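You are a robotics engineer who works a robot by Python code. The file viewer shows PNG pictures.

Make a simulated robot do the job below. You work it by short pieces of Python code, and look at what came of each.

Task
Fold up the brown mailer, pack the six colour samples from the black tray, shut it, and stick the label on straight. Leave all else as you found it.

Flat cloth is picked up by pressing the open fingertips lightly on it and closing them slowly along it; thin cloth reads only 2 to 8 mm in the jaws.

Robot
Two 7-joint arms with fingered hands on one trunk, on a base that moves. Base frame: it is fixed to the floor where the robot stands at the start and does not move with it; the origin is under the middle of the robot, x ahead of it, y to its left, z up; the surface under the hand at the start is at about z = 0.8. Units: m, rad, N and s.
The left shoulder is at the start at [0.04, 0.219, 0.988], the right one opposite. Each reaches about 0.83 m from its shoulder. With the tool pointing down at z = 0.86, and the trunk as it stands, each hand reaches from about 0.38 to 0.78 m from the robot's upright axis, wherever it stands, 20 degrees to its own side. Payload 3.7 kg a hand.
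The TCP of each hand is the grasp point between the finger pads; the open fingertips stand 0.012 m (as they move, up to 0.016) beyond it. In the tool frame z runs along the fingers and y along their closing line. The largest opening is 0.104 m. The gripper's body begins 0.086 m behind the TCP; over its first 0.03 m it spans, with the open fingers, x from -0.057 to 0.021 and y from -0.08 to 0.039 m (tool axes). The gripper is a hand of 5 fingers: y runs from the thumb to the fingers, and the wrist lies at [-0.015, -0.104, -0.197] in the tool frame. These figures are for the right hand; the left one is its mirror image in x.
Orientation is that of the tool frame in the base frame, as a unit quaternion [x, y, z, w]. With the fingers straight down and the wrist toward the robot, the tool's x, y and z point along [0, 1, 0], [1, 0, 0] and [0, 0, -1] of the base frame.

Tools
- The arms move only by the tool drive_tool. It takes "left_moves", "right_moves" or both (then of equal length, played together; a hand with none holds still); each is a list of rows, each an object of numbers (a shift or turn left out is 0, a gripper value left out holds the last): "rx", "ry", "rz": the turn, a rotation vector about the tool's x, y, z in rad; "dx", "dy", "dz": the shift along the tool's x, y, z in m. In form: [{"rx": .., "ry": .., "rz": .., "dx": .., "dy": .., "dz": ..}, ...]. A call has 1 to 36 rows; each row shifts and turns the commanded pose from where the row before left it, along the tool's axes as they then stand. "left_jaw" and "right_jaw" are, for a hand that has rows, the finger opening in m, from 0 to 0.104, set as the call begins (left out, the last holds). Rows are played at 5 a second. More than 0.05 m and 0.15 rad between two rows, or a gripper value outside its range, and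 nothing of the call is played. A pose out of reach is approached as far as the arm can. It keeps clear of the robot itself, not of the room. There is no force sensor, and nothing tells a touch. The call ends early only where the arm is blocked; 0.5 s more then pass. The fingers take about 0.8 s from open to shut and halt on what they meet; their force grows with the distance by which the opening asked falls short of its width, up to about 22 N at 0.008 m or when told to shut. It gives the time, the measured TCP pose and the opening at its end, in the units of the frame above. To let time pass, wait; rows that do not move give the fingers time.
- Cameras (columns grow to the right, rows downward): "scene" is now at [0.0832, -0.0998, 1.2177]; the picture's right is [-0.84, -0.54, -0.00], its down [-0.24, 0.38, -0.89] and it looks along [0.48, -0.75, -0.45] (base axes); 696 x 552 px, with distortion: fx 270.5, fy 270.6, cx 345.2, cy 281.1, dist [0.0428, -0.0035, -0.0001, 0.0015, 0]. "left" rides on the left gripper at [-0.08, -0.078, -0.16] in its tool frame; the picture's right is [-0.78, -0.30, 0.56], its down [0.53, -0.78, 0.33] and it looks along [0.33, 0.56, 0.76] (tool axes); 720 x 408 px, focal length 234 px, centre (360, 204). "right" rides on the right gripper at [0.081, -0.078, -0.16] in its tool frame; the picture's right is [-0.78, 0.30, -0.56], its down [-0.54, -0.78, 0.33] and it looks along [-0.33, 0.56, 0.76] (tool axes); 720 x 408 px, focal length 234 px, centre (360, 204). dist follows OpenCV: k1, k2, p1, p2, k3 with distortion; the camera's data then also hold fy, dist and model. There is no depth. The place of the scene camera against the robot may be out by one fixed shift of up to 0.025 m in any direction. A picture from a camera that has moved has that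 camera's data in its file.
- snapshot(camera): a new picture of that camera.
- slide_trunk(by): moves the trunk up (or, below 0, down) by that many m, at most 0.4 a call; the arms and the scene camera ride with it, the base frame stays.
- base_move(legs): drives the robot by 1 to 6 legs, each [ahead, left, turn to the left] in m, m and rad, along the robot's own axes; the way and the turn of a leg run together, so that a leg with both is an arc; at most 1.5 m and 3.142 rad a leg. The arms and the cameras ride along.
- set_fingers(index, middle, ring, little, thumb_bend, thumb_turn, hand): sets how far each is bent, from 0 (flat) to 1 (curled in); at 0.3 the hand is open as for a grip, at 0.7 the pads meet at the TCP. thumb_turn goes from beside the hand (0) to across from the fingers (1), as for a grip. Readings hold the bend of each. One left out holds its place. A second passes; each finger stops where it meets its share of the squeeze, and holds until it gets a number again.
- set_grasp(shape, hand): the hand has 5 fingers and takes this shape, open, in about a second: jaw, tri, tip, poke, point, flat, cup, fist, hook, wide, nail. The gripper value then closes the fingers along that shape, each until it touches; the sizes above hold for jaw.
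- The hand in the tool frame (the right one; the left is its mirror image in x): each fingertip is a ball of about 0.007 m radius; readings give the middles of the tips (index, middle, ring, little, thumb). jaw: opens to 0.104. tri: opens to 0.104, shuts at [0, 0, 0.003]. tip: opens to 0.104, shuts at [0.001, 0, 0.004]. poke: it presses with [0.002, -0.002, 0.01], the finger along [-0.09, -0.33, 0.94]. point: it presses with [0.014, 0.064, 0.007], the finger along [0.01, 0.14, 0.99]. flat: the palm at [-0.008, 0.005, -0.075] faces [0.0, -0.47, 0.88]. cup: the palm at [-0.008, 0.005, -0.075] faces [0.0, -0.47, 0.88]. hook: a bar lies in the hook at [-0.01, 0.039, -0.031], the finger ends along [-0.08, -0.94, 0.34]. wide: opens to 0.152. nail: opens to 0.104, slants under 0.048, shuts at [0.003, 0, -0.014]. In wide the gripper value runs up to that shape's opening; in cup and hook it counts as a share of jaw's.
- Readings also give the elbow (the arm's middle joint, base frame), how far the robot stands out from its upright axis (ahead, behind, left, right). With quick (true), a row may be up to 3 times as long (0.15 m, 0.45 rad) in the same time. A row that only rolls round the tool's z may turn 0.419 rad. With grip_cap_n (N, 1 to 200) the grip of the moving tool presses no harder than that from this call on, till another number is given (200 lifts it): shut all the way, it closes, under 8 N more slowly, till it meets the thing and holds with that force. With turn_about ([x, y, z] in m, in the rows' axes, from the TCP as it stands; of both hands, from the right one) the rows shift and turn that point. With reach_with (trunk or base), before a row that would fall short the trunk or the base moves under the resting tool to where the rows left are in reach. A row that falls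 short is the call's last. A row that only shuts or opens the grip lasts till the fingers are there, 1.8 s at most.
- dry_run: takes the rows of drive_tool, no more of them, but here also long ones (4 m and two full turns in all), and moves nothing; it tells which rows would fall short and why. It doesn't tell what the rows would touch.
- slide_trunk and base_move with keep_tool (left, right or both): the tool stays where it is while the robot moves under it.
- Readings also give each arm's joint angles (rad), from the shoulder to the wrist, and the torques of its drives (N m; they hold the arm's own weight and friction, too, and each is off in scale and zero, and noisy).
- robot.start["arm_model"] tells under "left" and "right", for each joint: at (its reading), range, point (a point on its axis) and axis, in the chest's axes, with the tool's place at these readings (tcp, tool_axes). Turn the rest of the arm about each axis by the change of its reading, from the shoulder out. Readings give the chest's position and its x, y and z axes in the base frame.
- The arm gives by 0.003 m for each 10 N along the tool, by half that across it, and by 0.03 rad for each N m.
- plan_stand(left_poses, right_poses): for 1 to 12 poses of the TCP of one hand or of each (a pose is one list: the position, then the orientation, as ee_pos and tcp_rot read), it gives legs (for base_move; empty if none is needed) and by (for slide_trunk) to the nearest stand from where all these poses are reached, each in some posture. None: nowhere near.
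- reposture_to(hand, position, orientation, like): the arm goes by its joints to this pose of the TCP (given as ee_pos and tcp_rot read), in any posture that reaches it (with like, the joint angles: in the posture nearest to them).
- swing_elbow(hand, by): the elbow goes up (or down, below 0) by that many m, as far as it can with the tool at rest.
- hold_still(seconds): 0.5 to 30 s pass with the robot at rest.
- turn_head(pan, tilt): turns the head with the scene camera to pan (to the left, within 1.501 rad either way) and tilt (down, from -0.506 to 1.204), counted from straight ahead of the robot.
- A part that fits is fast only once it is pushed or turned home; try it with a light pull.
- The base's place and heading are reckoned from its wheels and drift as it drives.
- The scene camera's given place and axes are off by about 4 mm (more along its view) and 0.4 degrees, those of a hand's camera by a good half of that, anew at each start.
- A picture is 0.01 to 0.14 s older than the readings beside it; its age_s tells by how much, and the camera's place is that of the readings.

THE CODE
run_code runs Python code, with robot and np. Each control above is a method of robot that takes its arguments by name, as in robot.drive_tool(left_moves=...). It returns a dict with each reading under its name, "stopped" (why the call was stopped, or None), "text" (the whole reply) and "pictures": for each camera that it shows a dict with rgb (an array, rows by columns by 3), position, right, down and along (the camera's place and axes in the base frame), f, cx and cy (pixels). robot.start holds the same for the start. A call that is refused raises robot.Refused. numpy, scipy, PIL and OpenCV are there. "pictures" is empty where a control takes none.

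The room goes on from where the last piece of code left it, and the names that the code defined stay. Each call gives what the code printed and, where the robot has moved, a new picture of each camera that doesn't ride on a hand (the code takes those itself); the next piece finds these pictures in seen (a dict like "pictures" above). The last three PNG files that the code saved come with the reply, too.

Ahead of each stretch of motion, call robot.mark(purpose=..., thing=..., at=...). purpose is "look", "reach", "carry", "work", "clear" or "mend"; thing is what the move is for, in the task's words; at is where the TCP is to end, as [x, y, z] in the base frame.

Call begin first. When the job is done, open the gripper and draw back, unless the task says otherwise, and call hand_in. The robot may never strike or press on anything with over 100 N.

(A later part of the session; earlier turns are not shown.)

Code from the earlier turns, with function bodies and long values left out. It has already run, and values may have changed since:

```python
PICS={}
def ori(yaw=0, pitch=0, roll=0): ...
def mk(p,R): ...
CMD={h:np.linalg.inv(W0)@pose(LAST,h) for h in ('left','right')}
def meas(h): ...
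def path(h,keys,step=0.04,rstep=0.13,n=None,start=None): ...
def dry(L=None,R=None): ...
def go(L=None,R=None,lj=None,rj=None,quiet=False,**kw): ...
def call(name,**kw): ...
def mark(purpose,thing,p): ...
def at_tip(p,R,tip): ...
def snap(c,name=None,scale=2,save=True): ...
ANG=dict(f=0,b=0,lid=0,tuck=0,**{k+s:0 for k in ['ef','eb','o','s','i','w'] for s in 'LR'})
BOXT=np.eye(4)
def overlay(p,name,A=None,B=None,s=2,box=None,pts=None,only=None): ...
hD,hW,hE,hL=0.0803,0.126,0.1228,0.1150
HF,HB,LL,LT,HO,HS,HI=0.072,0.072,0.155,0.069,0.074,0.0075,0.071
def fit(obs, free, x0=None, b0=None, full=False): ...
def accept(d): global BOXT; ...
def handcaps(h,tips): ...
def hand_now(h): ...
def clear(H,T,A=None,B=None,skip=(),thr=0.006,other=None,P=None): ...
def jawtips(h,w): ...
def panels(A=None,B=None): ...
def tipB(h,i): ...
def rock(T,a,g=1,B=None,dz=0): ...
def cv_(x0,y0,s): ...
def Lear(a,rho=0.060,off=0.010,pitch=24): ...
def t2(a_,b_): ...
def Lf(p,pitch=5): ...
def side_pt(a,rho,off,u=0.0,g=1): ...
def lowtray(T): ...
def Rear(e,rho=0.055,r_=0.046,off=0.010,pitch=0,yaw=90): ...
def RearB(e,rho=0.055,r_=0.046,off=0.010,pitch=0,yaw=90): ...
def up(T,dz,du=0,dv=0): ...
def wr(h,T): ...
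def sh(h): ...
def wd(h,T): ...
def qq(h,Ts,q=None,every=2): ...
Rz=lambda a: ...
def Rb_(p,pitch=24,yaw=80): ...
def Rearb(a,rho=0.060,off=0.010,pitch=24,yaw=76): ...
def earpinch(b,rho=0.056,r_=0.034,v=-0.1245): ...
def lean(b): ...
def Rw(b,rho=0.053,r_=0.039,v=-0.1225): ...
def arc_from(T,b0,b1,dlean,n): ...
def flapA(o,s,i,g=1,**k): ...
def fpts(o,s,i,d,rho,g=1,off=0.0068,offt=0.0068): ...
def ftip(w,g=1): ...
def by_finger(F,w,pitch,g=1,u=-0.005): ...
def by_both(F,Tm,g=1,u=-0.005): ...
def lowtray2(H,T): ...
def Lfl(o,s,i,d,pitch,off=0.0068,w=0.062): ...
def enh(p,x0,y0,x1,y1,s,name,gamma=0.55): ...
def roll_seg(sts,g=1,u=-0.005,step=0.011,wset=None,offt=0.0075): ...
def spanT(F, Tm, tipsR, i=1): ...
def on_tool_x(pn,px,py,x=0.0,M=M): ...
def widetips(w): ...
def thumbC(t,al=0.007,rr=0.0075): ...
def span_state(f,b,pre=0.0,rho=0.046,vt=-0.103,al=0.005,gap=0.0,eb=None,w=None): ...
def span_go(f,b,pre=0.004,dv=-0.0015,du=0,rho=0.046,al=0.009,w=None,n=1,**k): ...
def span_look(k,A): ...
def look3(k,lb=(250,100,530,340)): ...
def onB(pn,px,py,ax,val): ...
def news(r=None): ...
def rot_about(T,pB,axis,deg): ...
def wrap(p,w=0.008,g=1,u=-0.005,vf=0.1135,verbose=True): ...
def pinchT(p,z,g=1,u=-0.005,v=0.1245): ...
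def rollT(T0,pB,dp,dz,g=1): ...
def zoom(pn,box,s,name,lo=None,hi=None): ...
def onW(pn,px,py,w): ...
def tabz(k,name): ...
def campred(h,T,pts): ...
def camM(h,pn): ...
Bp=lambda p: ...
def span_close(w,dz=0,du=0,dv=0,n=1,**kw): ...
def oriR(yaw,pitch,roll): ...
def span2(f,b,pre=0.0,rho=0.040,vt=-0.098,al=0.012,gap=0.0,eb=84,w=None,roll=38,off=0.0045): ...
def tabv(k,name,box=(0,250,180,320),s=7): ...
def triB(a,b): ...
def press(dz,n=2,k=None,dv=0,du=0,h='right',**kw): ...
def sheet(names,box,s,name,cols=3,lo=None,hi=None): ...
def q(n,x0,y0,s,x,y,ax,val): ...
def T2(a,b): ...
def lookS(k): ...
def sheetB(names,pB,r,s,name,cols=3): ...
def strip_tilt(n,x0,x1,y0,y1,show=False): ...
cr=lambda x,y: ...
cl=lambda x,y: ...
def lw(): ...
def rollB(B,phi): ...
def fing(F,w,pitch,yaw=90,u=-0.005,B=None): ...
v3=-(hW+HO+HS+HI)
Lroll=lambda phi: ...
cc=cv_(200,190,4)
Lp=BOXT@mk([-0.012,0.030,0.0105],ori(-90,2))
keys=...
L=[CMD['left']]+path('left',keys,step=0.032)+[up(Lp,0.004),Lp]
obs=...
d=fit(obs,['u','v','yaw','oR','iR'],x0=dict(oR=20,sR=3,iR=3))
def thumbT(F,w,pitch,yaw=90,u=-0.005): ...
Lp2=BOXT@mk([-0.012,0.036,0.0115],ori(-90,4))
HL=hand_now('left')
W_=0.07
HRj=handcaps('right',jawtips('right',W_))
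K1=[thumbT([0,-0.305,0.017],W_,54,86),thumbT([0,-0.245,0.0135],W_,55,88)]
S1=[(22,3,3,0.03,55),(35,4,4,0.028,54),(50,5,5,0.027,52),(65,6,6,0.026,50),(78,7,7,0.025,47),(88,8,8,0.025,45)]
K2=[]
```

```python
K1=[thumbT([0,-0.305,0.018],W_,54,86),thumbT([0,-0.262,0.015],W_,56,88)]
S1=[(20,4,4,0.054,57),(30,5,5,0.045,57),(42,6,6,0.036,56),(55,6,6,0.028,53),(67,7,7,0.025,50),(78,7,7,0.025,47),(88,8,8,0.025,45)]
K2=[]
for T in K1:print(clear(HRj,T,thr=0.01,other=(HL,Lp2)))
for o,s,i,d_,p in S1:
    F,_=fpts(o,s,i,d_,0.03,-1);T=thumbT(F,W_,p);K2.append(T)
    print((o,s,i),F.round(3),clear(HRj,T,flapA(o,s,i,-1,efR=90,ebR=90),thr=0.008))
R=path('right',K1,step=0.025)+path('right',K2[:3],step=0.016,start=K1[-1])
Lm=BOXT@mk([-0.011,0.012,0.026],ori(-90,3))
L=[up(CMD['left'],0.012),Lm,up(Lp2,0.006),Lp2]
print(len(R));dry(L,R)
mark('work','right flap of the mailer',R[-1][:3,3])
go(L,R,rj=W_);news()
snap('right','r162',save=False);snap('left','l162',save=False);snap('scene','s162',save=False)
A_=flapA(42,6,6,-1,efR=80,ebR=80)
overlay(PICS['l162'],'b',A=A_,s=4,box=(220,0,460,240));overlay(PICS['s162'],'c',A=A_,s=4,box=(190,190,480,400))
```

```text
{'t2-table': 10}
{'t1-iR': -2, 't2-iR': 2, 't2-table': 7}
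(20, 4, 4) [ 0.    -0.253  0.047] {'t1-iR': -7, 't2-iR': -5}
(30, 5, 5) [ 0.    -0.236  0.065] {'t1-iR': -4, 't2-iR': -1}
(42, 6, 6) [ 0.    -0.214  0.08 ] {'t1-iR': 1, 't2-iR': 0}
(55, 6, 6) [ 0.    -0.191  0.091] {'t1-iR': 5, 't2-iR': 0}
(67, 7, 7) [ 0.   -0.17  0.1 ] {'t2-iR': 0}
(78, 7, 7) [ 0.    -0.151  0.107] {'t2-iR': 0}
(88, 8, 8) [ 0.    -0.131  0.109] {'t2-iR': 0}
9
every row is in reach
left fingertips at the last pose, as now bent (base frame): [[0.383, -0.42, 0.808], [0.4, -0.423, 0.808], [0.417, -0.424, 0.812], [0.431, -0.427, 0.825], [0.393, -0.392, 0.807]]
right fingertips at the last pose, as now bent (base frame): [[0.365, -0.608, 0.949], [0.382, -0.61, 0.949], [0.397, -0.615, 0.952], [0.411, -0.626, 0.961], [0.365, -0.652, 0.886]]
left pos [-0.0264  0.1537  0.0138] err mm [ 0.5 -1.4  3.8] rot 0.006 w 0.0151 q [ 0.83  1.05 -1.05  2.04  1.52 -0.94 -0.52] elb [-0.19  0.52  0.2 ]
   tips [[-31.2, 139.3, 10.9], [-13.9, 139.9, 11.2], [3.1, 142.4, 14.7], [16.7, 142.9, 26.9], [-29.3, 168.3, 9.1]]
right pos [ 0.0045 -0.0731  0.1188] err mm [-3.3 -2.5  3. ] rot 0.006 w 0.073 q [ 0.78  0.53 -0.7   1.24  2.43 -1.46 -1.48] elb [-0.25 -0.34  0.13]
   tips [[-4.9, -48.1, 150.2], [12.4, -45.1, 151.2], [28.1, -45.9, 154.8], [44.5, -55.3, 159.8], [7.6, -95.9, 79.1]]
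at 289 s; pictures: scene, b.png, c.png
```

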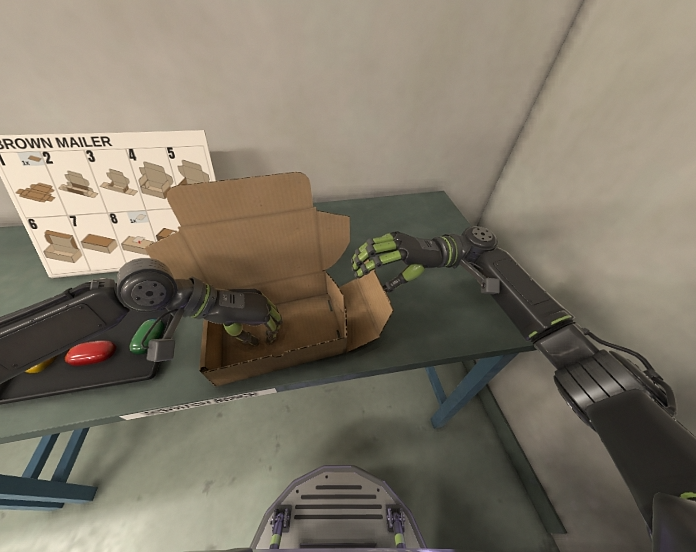

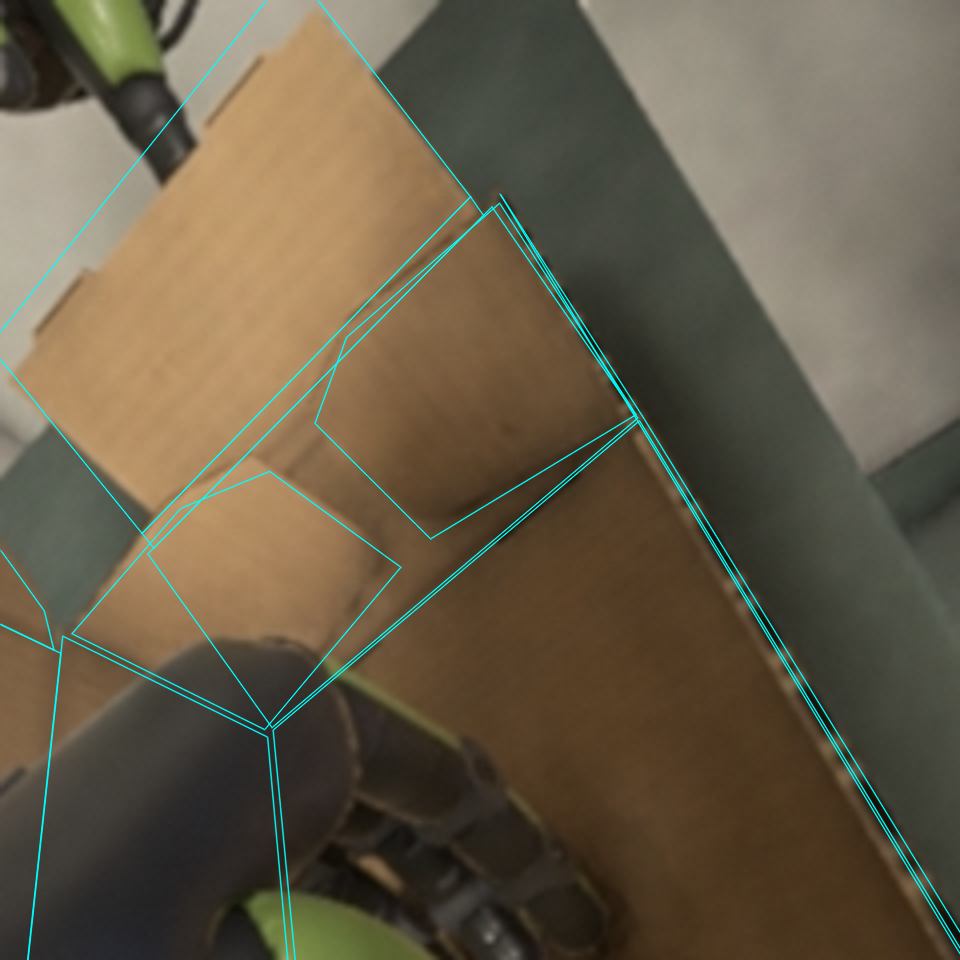

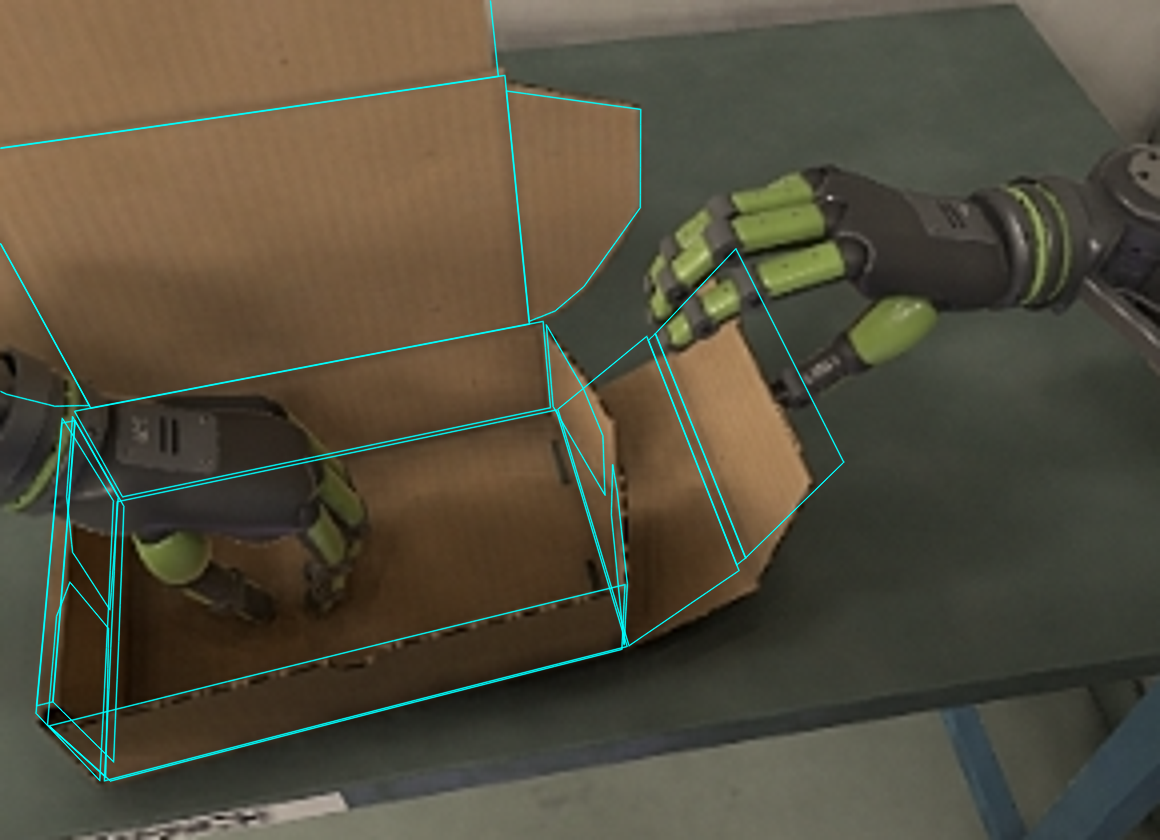

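```python
cc=cv_(190,190,4);cb=cv_(220,0,4)
obs=[('s162','base',(-hD,hW+0.0015,0),*cc(102,783)),('s162','iR',(-0.0737,v3),*cc(815,485)),('s162','oR',(-hD,-hW-HO),*cc(757,590)),('s162','base',(-hD,-hW,0),*cc(627,649)),('s162','base',(hD-0.0015,-hE+0.0015,0.003),*cc(552,412)),
('l162','iR',(-0.0737,v3,0.003),*cb(320,10)),('l162','iR',(0.0737,v3,0.003),*cb(10,378))]
d=fit(obs,['u','v','yaw','oR','iR'],x0=dict(oR=28,sR=22,iR=22));accept(d);ANG.update(sR=22)
overlay(PICS['r162'],'a',s=4,box=(180,120,460,380));zoom('l162',(260,60,400,200),7,'b');zoom('s162',(300,280,400,370),10,'c')
```

```text
{'u': -0.0112, 'v': 0.1202, 'yaw': 6.8123, 'oR': 23.1614, 'iR': 31.5134} res [-0.2 -0.3 -0.2 -1.1  0.6 -0.9 -0.1 -0.3 -0.7 -0.2  0.8 -1.   0.5  0.6]
at 289 s; pictures: a.png, b.png, c.png
```

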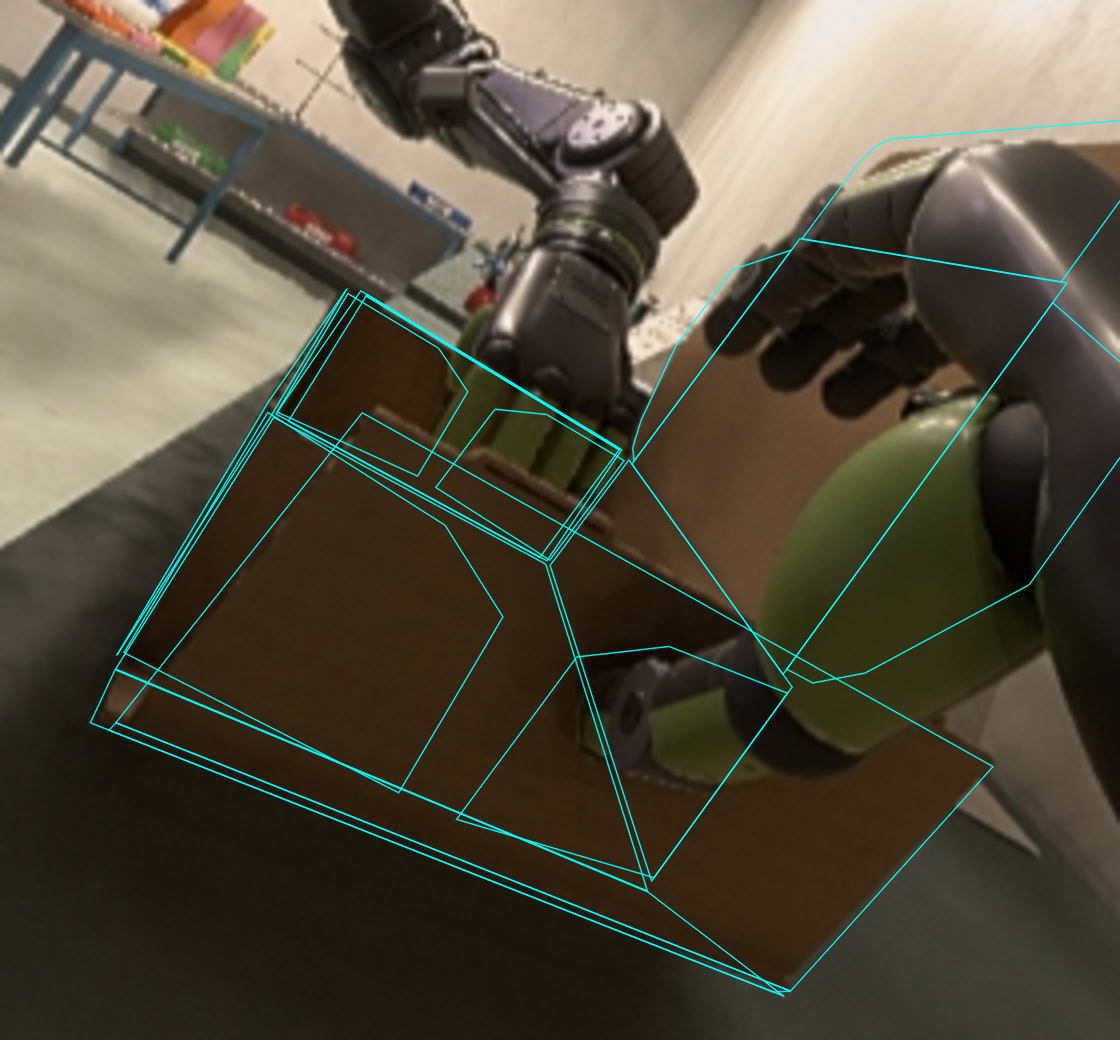

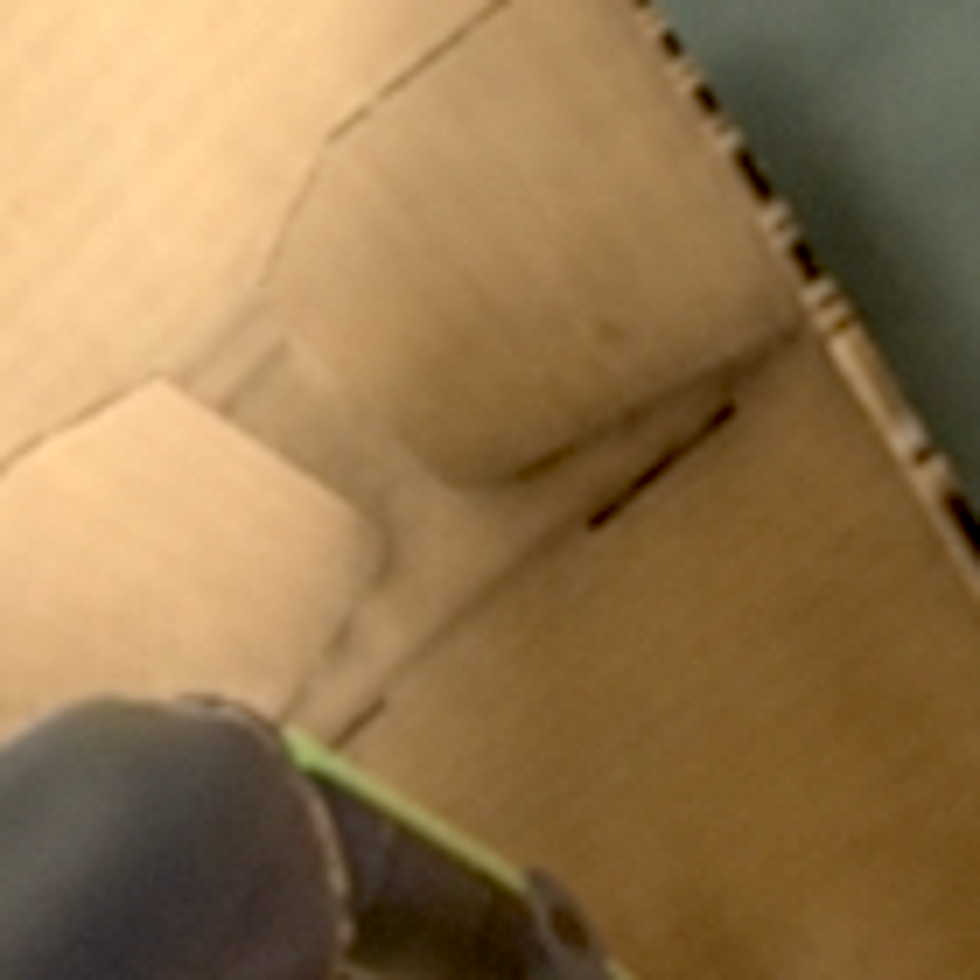

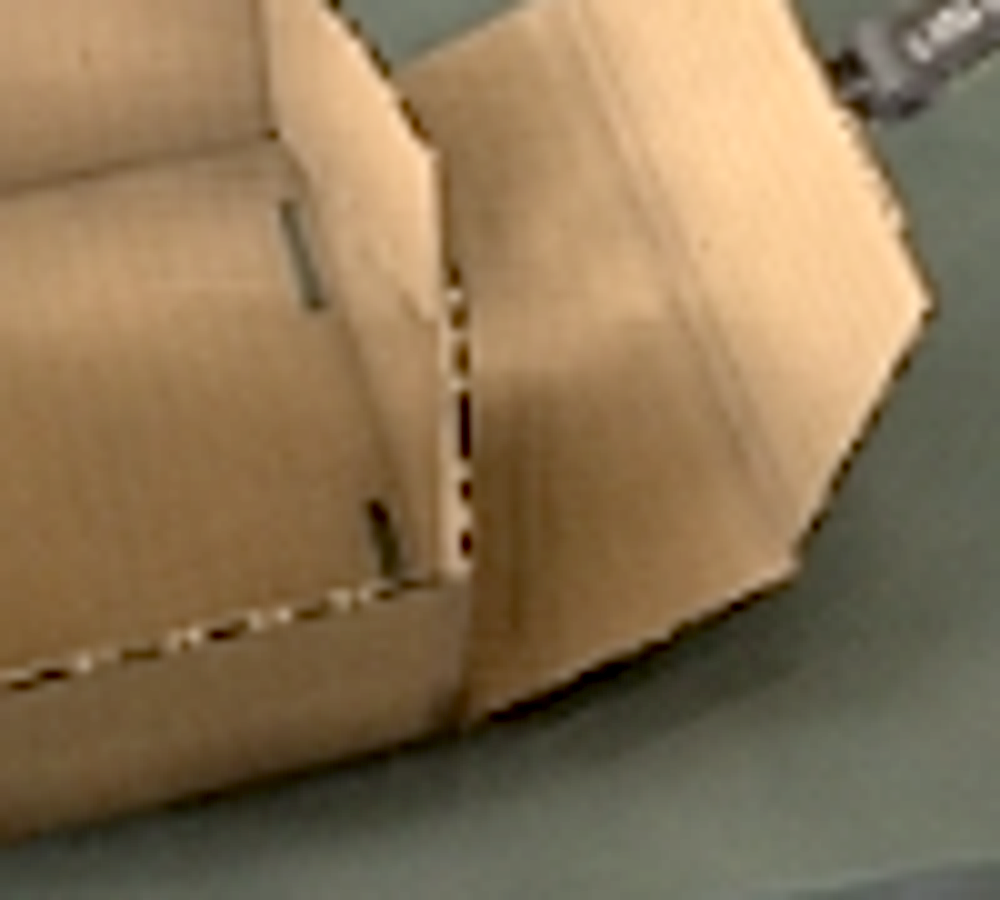

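```python
print(np.round(tipB('right',4)*1e3,1),fpts(23.2,22,31.5,0.05,0.03,-1)[0].round(4))
F,_=fpts(35,21,27,0.05,0.03,-1);print(F)
T=thumbT(F,W_,55)
go(R=path('right',[T],n=3));news()
snap('right','r163',save=False);snap('left','l163',save=False);snap('scene','s163',save=False)
A_=flapA(35,21,27,-1,efR=78,ebR=78)
overlay(PICS['l163'],'b',A=A_,s=4,box=(220,0,460,240));overlay(PICS['s163'],'c',A=A_,s=4,box=(190,190,480,400))
```

```text
[  -7.  -216.9   80.6] [ 0.     -0.2186  0.0819]
[ 0.     -0.2053  0.098 ]
right pos [ 0.0022 -0.0621  0.1357] err mm [-3.3 -0.2  2.6] rot 0.009 w 0.0678 q [ 0.81  0.55 -0.72  1.31  2.44 -1.4  -1.44] elb [-0.24 -0.35  0.13]
   tips [[-7.3, -36.8, 166.8], [10.0, -33.8, 167.9], [25.7, -34.6, 171.6], [42.0, -44.0, 176.8], [4.4, -82.1, 100.5]]
at 290 s; pictures: scene, b.png, c.png
```

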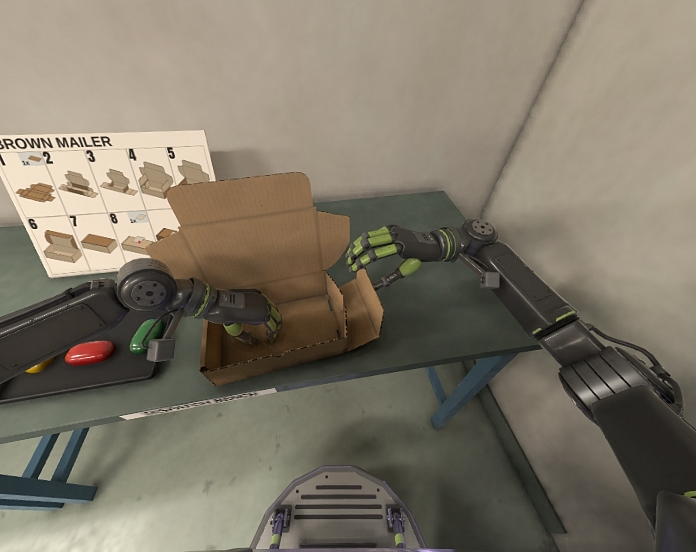

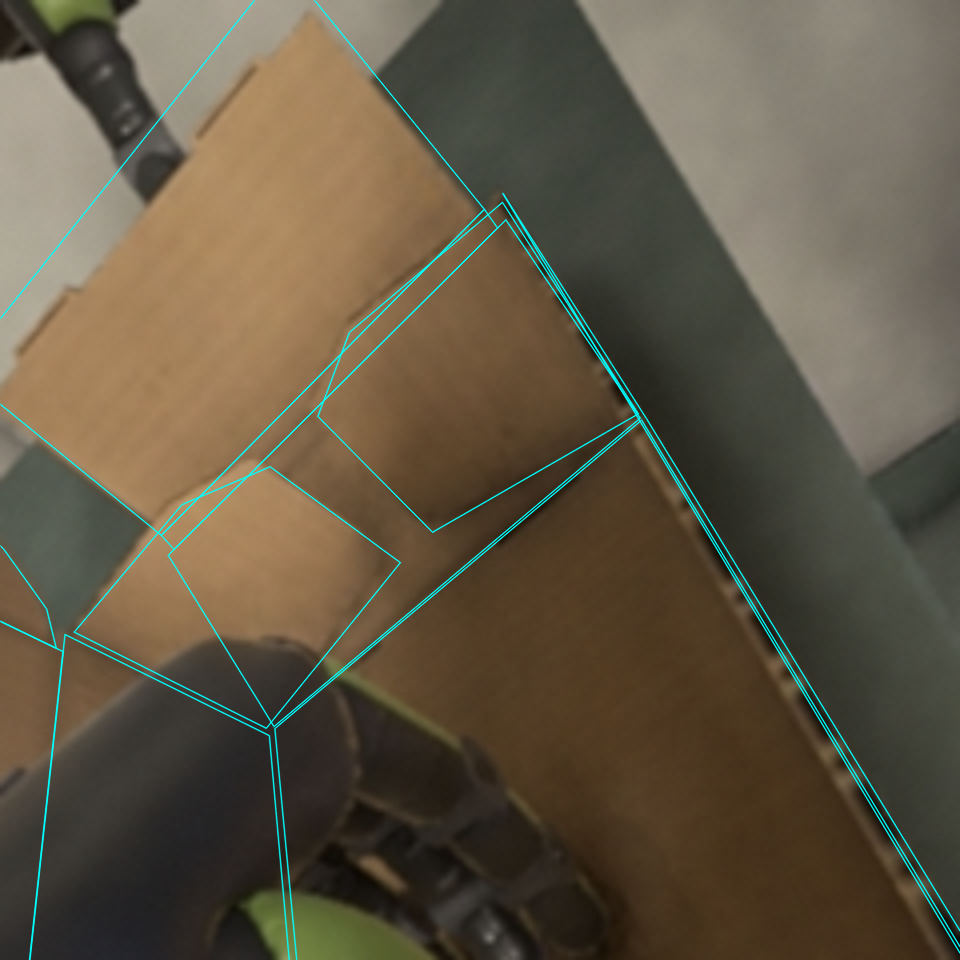

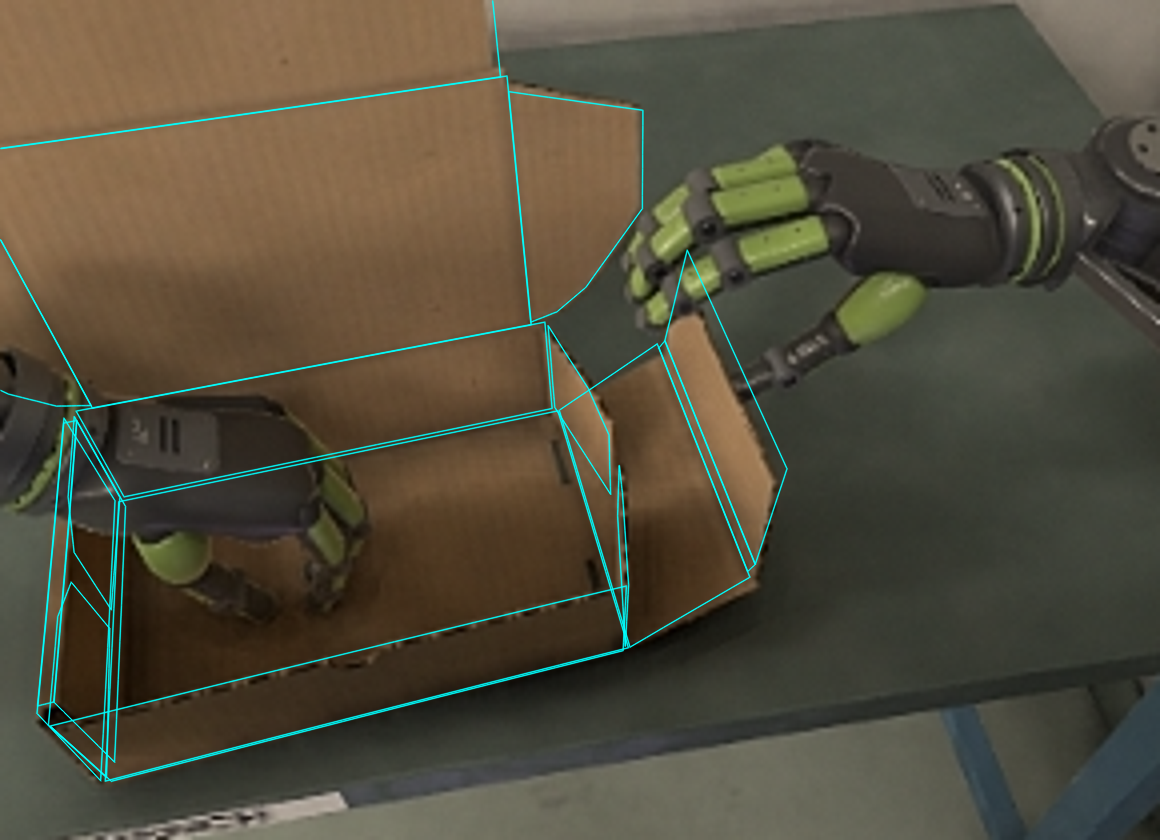

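```python
obs=[('s163','iR',(-0.0737,v3),*cc(774,488)),('s163','oR',(-hD,-hW-HO),*cc(757,590)),('l163','iR',(-0.0737,v3,0.003),*cb(310,12))]
d=fit(obs,['oR','iR'],x0=dict(oR=24,sR=30,iR=35));accept(d);ANG.update(sR=30)
print(np.round(tipB('right',4)*1e3,1),(np.linalg.inv(BOXT)@np.c_[panels()['iR'][1],np.ones(4)].T).T[:2,:3].round(4))
HL=hand_now('left');ML=meas('left');UU=-0.011
def chk(v,w,op,p,st,ear=75):
    T=thumbT([0,v,w],op,p,90,UU);H=handcaps('right',jawtips('right',op));tp=(np.linalg.inv(BOXT)@T@np.r_[jawtips('right',op)[1],1])[:3]
    print((v,w,op,p),'ftip',tp[1:].round(3),clear(H,T,flapA(*st,-1,efR=ear,ebR=ear),thr=0.006,other=(HL,ML)));return T
Y1=[chk(-0.206,0.09,0.068,40,(22,32,36)),chk(-0.208,0.076,0.068,22,(18,34,38))]
Y2=[chk(-0.210,0.062,0.034,8,(17,35,38)),chk(-0.210,0.048,0.034,-4,(17,35,38))]
Y3=[chk(-0.208,0.049,0.078,-3,(22,33,36),92)]
Y4=[]
for o,top,p,e in ((35,58,-8,98),(48,46,-12,105),(62,34,-8,90),(76,22,-3,90),(88,14,0,90)):
    F,_=fpts(o,top/2,top/2,0.018,0.03,-1);Y4.append(chk(round(F[1],3),round(F[2],3),0.078,p,(o,top/2,top/2),e))
qq('right',path('right',Y1+Y2+Y3+Y4),every=3)
```

```text
{'oR': 25.3329, 'iR': 36.2178} res [-0.2 -1.2  0.2 -1.4  1.8 -0.7]
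[  -8.6 -202.8  102. ] [[-0.077  -0.1971  0.0384]
 [-0.0737 -0.1951  0.1109]]
(-0.206, 0.09, 0.068, 40) ftip [-0.142  0.143] {'t2-iR': -1}
(-0.208, 0.076, 0.068, 22) ftip [-0.131  0.106] {'t1-iR': 1, 't2-iR': -1}
(-0.21, 0.062, 0.034, 8) ftip [-0.161  0.068] {'t1-iR': 1, 't2-iR': 0}
(-0.21, 0.048, 0.034, -4) ftip [-0.161  0.044] {'i0-efR': 3, 'i1-efR': -5, 'i2-efR': -1, 'm1-efR': 2, 'm2-efR': 4, 'm1-ebR': 2, 'm2-ebR': 3, 'r1-ebR': -4, 'r2-ebR': -3, 'l1-ebR': 4, 'l2-ebR': 6, 't0-iR': -1, 't1-iR': -5, 't2-iR': -1}
(-0.208, 0.049, 0.078, -3) ftip [-0.115  0.043] {'i1-efR': 2, 'i2-efR': -2, 'm1-efR': 6, 'm2-efR': 1, 'm1-ebR': 6, 'm2-ebR': 1, 'r1-ebR': 2, 'r2-ebR': -1, 'l1-ebR': 0, 'l2-ebR': -1, 't0-iR': -5, 't1-iR': -11, 't2-iR': -4}
(np.float64(-0.198), np.float64(0.068), 0.078, -8) ftip [-0.106  0.054] {'i2-efR': 0, 'm2-efR': 3, 'm2-ebR': 3, 'r2-ebR': 1, 'l2-ebR': 5, 't0-iR': -1, 't1-iR': -10, 't2-iR': -6}
(np.float64(-0.186), np.float64(0.081), 0.078, -12) ftip [-0.095  0.06 ] {'i2-efR': 2, 'm2-efR': 6, 'm2-ebR': 6, 'r2-ebR': 4, 't0-iR': 1, 't1-iR': -10, 't2-iR': -7}
(np.float64(-0.17), np.float64(0.092), 0.078, -8) ftip [-0.078  0.078] {'t0-iR': -2, 't1-iR': -11, 't2-iR': -5}
(np.float64(-0.151), np.float64(0.1), 0.078, -3) ftip [-0.058  0.094] {'t0-iR': -2, 't1-iR': -9, 't2-iR': -3}
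(np.float64(-0.134), np.float64(0.102), 0.078, 0) ftip [-0.041  0.101] {'t0-iR': 0, 't1-iR': -3, 't2-iR': 0}
0 [ 0.001 -0.059  0.126] wd 0.501 [ 0.85  0.57 -0.77  1.35  2.36 -1.37 -1.39]  margin 0.51
3 [-0.002 -0.051  0.1  ] wd 0.475 [ 0.99  0.61 -0.94  1.49  2.09 -1.3  -1.19]  margin 0.7
6 [-0.    -0.065  0.062] wd 0.463 [ 1.13  0.59 -1.12  1.56  1.81 -1.33 -1.  ]  margin 0.68
9 [-0.005 -0.025  0.068] wd 0.454 [ 1.27  0.42 -1.27  1.6   1.6  -1.4  -0.72]  margin 0.6
11 [-0.012  0.032  0.103] wd 0.454 [ 1.26  0.36 -1.19  1.6   1.68 -1.33 -0.69]  margin 0.68
at 290 s; pictures: none, as the robot has not moved
```

```python
def two(o,p,op,ear,dd=0.016,lean=11):
    top=90+lean-p-o;F,_=fpts(o,top/2,top/2,dd,0.03,-1);return chk(float(round(F[1],3)),float(round(F[2],3)),op,p,(o,top/2,top/2),ear)
Y1=[chk(-0.206,0.09,0.068,40,(22,32,36)),chk(-0.208,0.074,0.068,22,(18,34,38))]
Y2=[chk(-0.212,0.060,0.030,10,(17,35,38)),two(15,0,0.030,75,0.014,6)]
Y3=[two(20,0,0.074,92,0.014)]
Y4=[two(*a) for a in ((32,-6,0.074,98,0.014),(44,-11,0.074,105,0.014),(58,-8,0.074,90),(74,-2,0.074,90),(89,5,0.074,90))]
```

```text
(-0.206, 0.09, 0.068, 40) ftip [-0.142  0.143] {'t2-iR': -1}
(-0.208, 0.074, 0.068, 22) ftip [-0.131  0.104] {'t1-iR': 1, 't2-iR': -1}
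(-0.212, 0.06, 0.03, 10) ftip [-0.167  0.067] {'t1-iR': 4, 't2-iR': 2}
(-0.208, 0.041, 0.03, 0) ftip [-0.163  0.04 ] {'i0-efR': 2, 'i1-efR': -3, 'i2-efR': 1, 'm1-efR': 3, 'm2-efR': 5, 'm1-ebR': 2, 'm2-ebR': 5, 'r1-ebR': -2, 'r2-ebR': 0, 't0-iR': 2, 't1-iR': 0, 't2-iR': 0}
(-0.205, 0.048, 0.074, 0) ftip [-0.116  0.047] {'i1-efR': 1, 'i2-efR': -3, 'm1-efR': 5, 'm2-efR': 1, 'm1-ebR': 5, 'm2-ebR': 1, 'r1-ebR': 1, 'r2-ebR': -2, 'l1-ebR': 1, 'l2-ebR': -2, 't0-iR': -3, 't1-iR': -2, 't2-iR': 0}
(-0.196, 0.063, 0.074, -6) ftip [-0.108  0.053] {'i1-efR': 4, 'i2-efR': -1, 'm2-efR': 2, 'm2-ebR': 2, 'r2-ebR': 0, 'l2-ebR': 3, 't0-iR': -3, 't1-iR': -2, 't2-iR': 0}
(-0.184, 0.075, 0.074, -11) ftip [-0.097  0.057] {'i2-efR': 1, 'm2-efR': 5, 'm2-ebR': 4, 'r2-ebR': 2, 't0-iR': -4, 't1-iR': -3, 't2-iR': 0}
(-0.17, 0.089, 0.074, -8) ftip [-0.082  0.075] {'t0-iR': -2, 't1-iR': -2, 't2-iR': 0}
(-0.152, 0.097, 0.074, -2) ftip [-0.063  0.093] {'t0-iR': -2, 't1-iR': -3, 't2-iR': -1}
(-0.135, 0.1, 0.074, 5) ftip [-0.046  0.107] {'t0-iR': -2, 't1-iR': -3, 't2-iR': 0}
at 290 s; pictures: none, as the robot has not moved
```

```python
Y2=[thumbT([0,-0.213,0.062],0.026,10,90,UU),thumbT([0,-0.210,0.044],0.026,0,90,UU)]
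mark('mend','right ears, caught on the outer wall',Y2[-1][:3,3])
go(R=path('right',Y1,step=0.02,rstep=0.11),quiet=True);news()
snap('scene','s164a',save=False)
go(R=path('right',Y2,step=0.015,rstep=0.1),rj=0.026);news()
def look(k,A_=None):
    snap('right',f'r{k}',save=False);snap('left',f'l{k}',save=False);snap('scene',f's{k}',save=False)
    overlay(PICS[f'l{k}'],'a',A=A_,s=4,box=(220,0,460,240),only=['base']);overlay(PICS[f'r{k}'],'b',A=A_,s=3,box=(140,100,500,400),only=['base']);overlay(PICS[f's{k}'],'c',A=A_,s=5,box=(190,220,440,400),only=['base','oR','iR'])
    print([np.round(tipB('right',i)*1e3,1) for i in range(5)])
look(164,flapA(17,38,40,-1))
```

```text
right pos [-0.0028 -0.0677  0.0495] err mm [-3.1  0.9  4. ] rot 0.009 w 0.0324 q [ 1.13  0.58 -1.15  1.58  1.72 -1.34 -0.95] elb [-0.2  -0.35  0.21]
   tips [[-10.7, -53.8, 47.1], [5.9, -48.7, 47.3], [22.5, -48.4, 50.3], [37.5, -47.0, 62.1], [0.2, -93.1, 47.7]]
[array([ -20.1, -172.8,   48.6]), array([  -3. , -169.8,   48.8]), array([  13.5, -171.5,   51.8]), array([  28.5, -171.8,   63.6]), array([ -14. , -213.2,   49.2])]
at 294 s; pictures: scene, a.png, b.png, c.png
```

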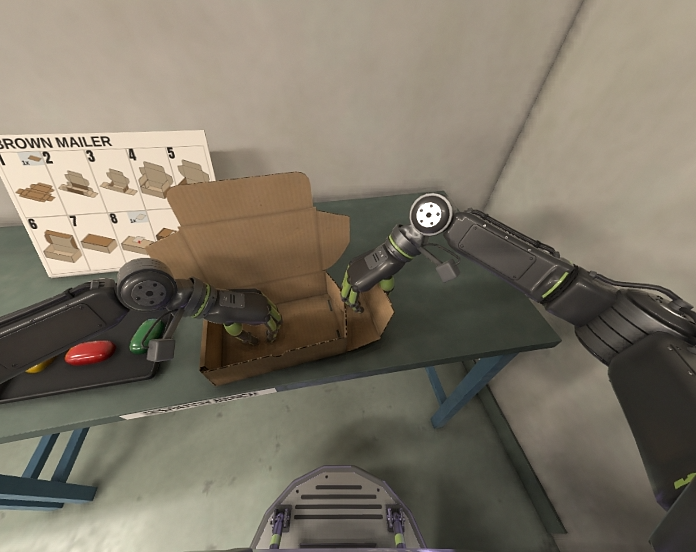

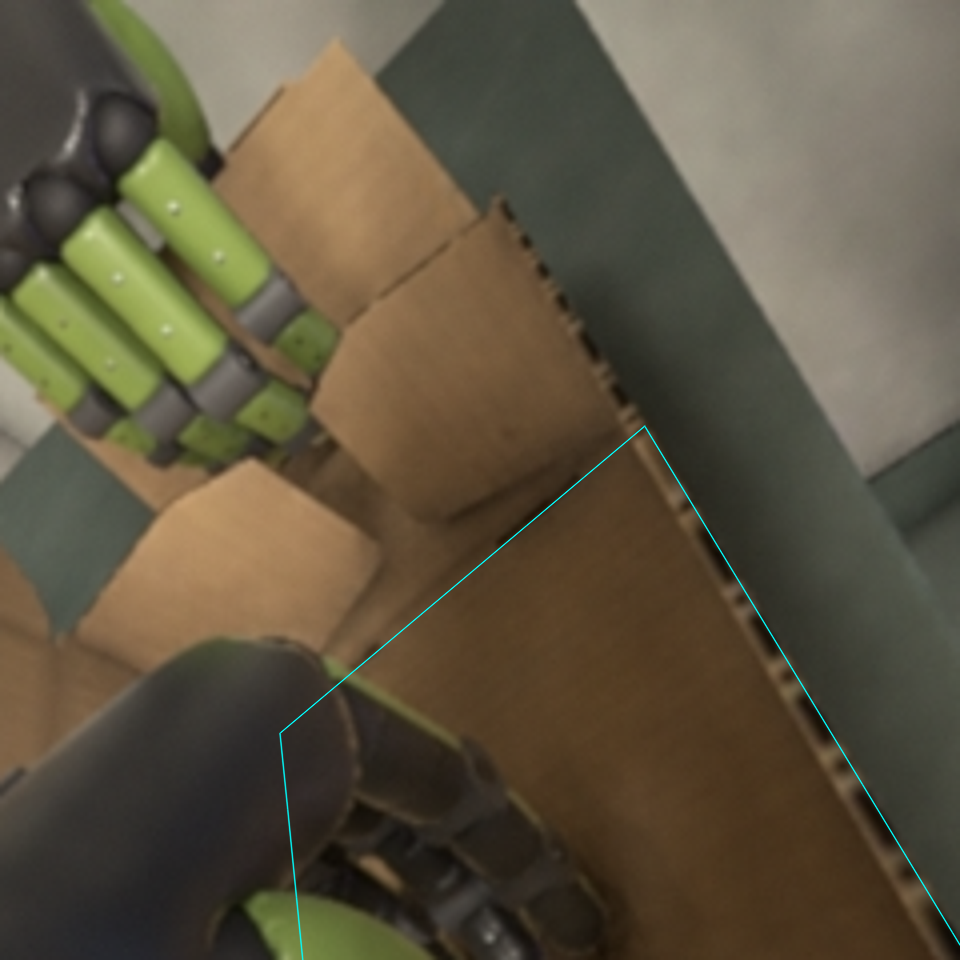

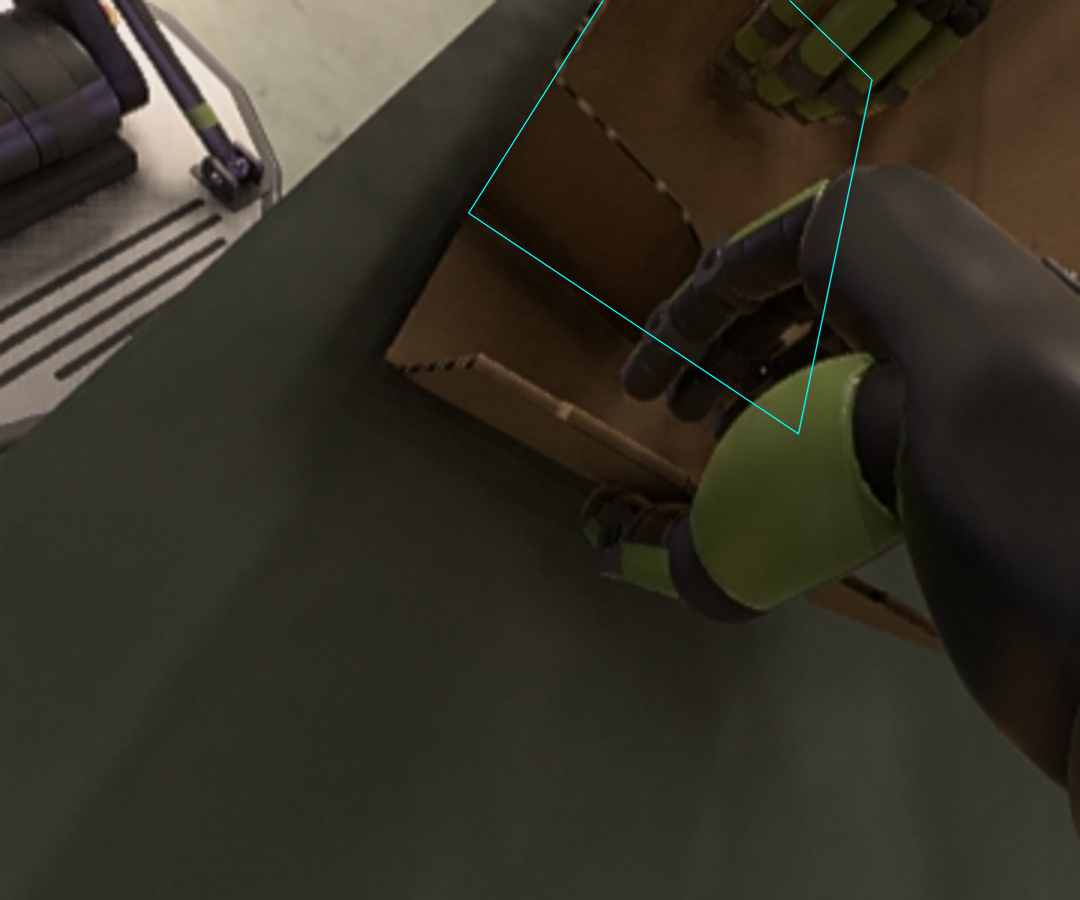

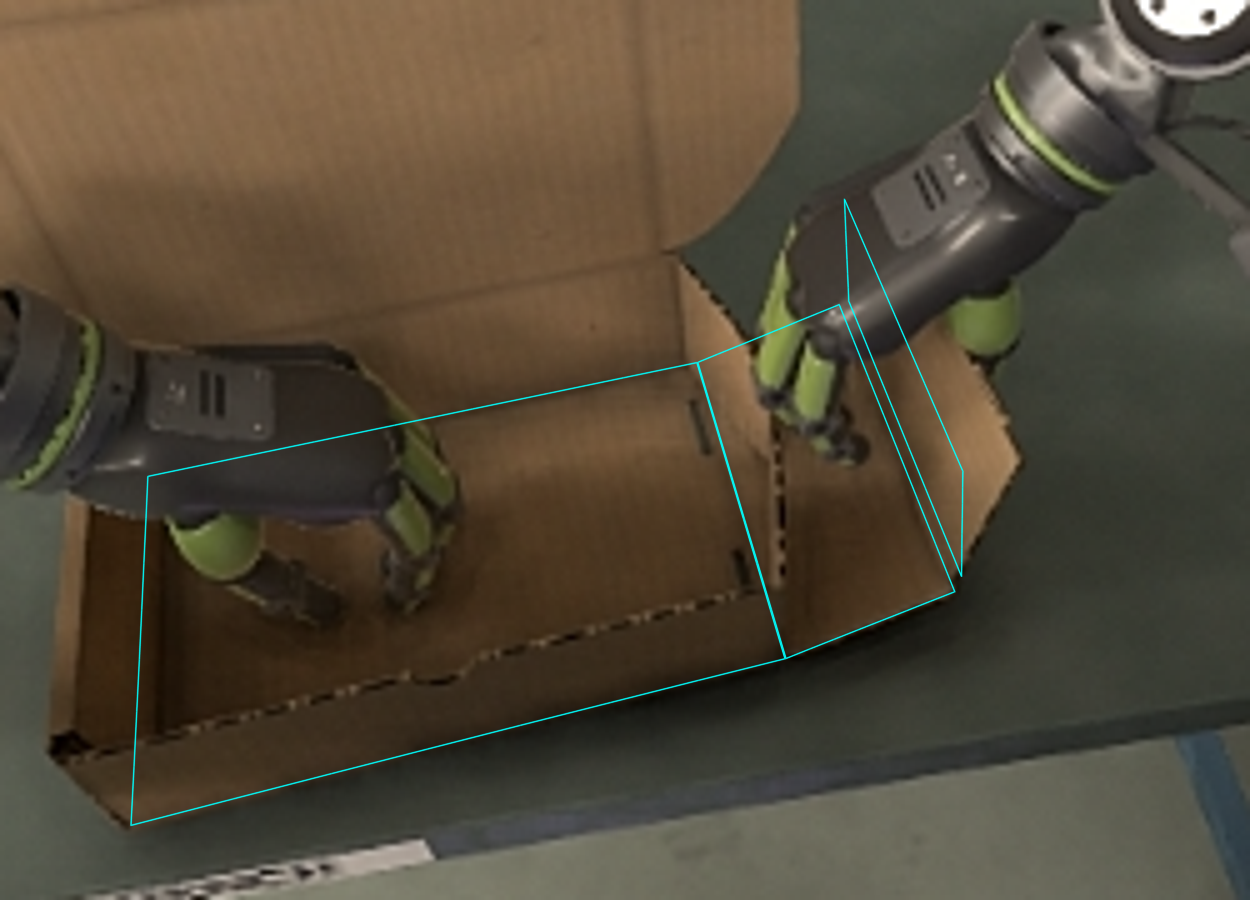

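```python
call('set_fingers',index=0.3,middle=0.3,ring=0.3,little=0.3,hand='right');news()
look(165,flapA(22,28,28,-1))
```

```text
[array([ -19.1, -156.6,   45.5]), array([  -3.6, -155.4,   42.8]), array([  12.3, -158.2,   46.7]), array([  28.8, -156.5,   63.2]), array([ -13.6, -210.7,   49.7])]
at 295 s; pictures: scene, a.png, b.png, c.png
```

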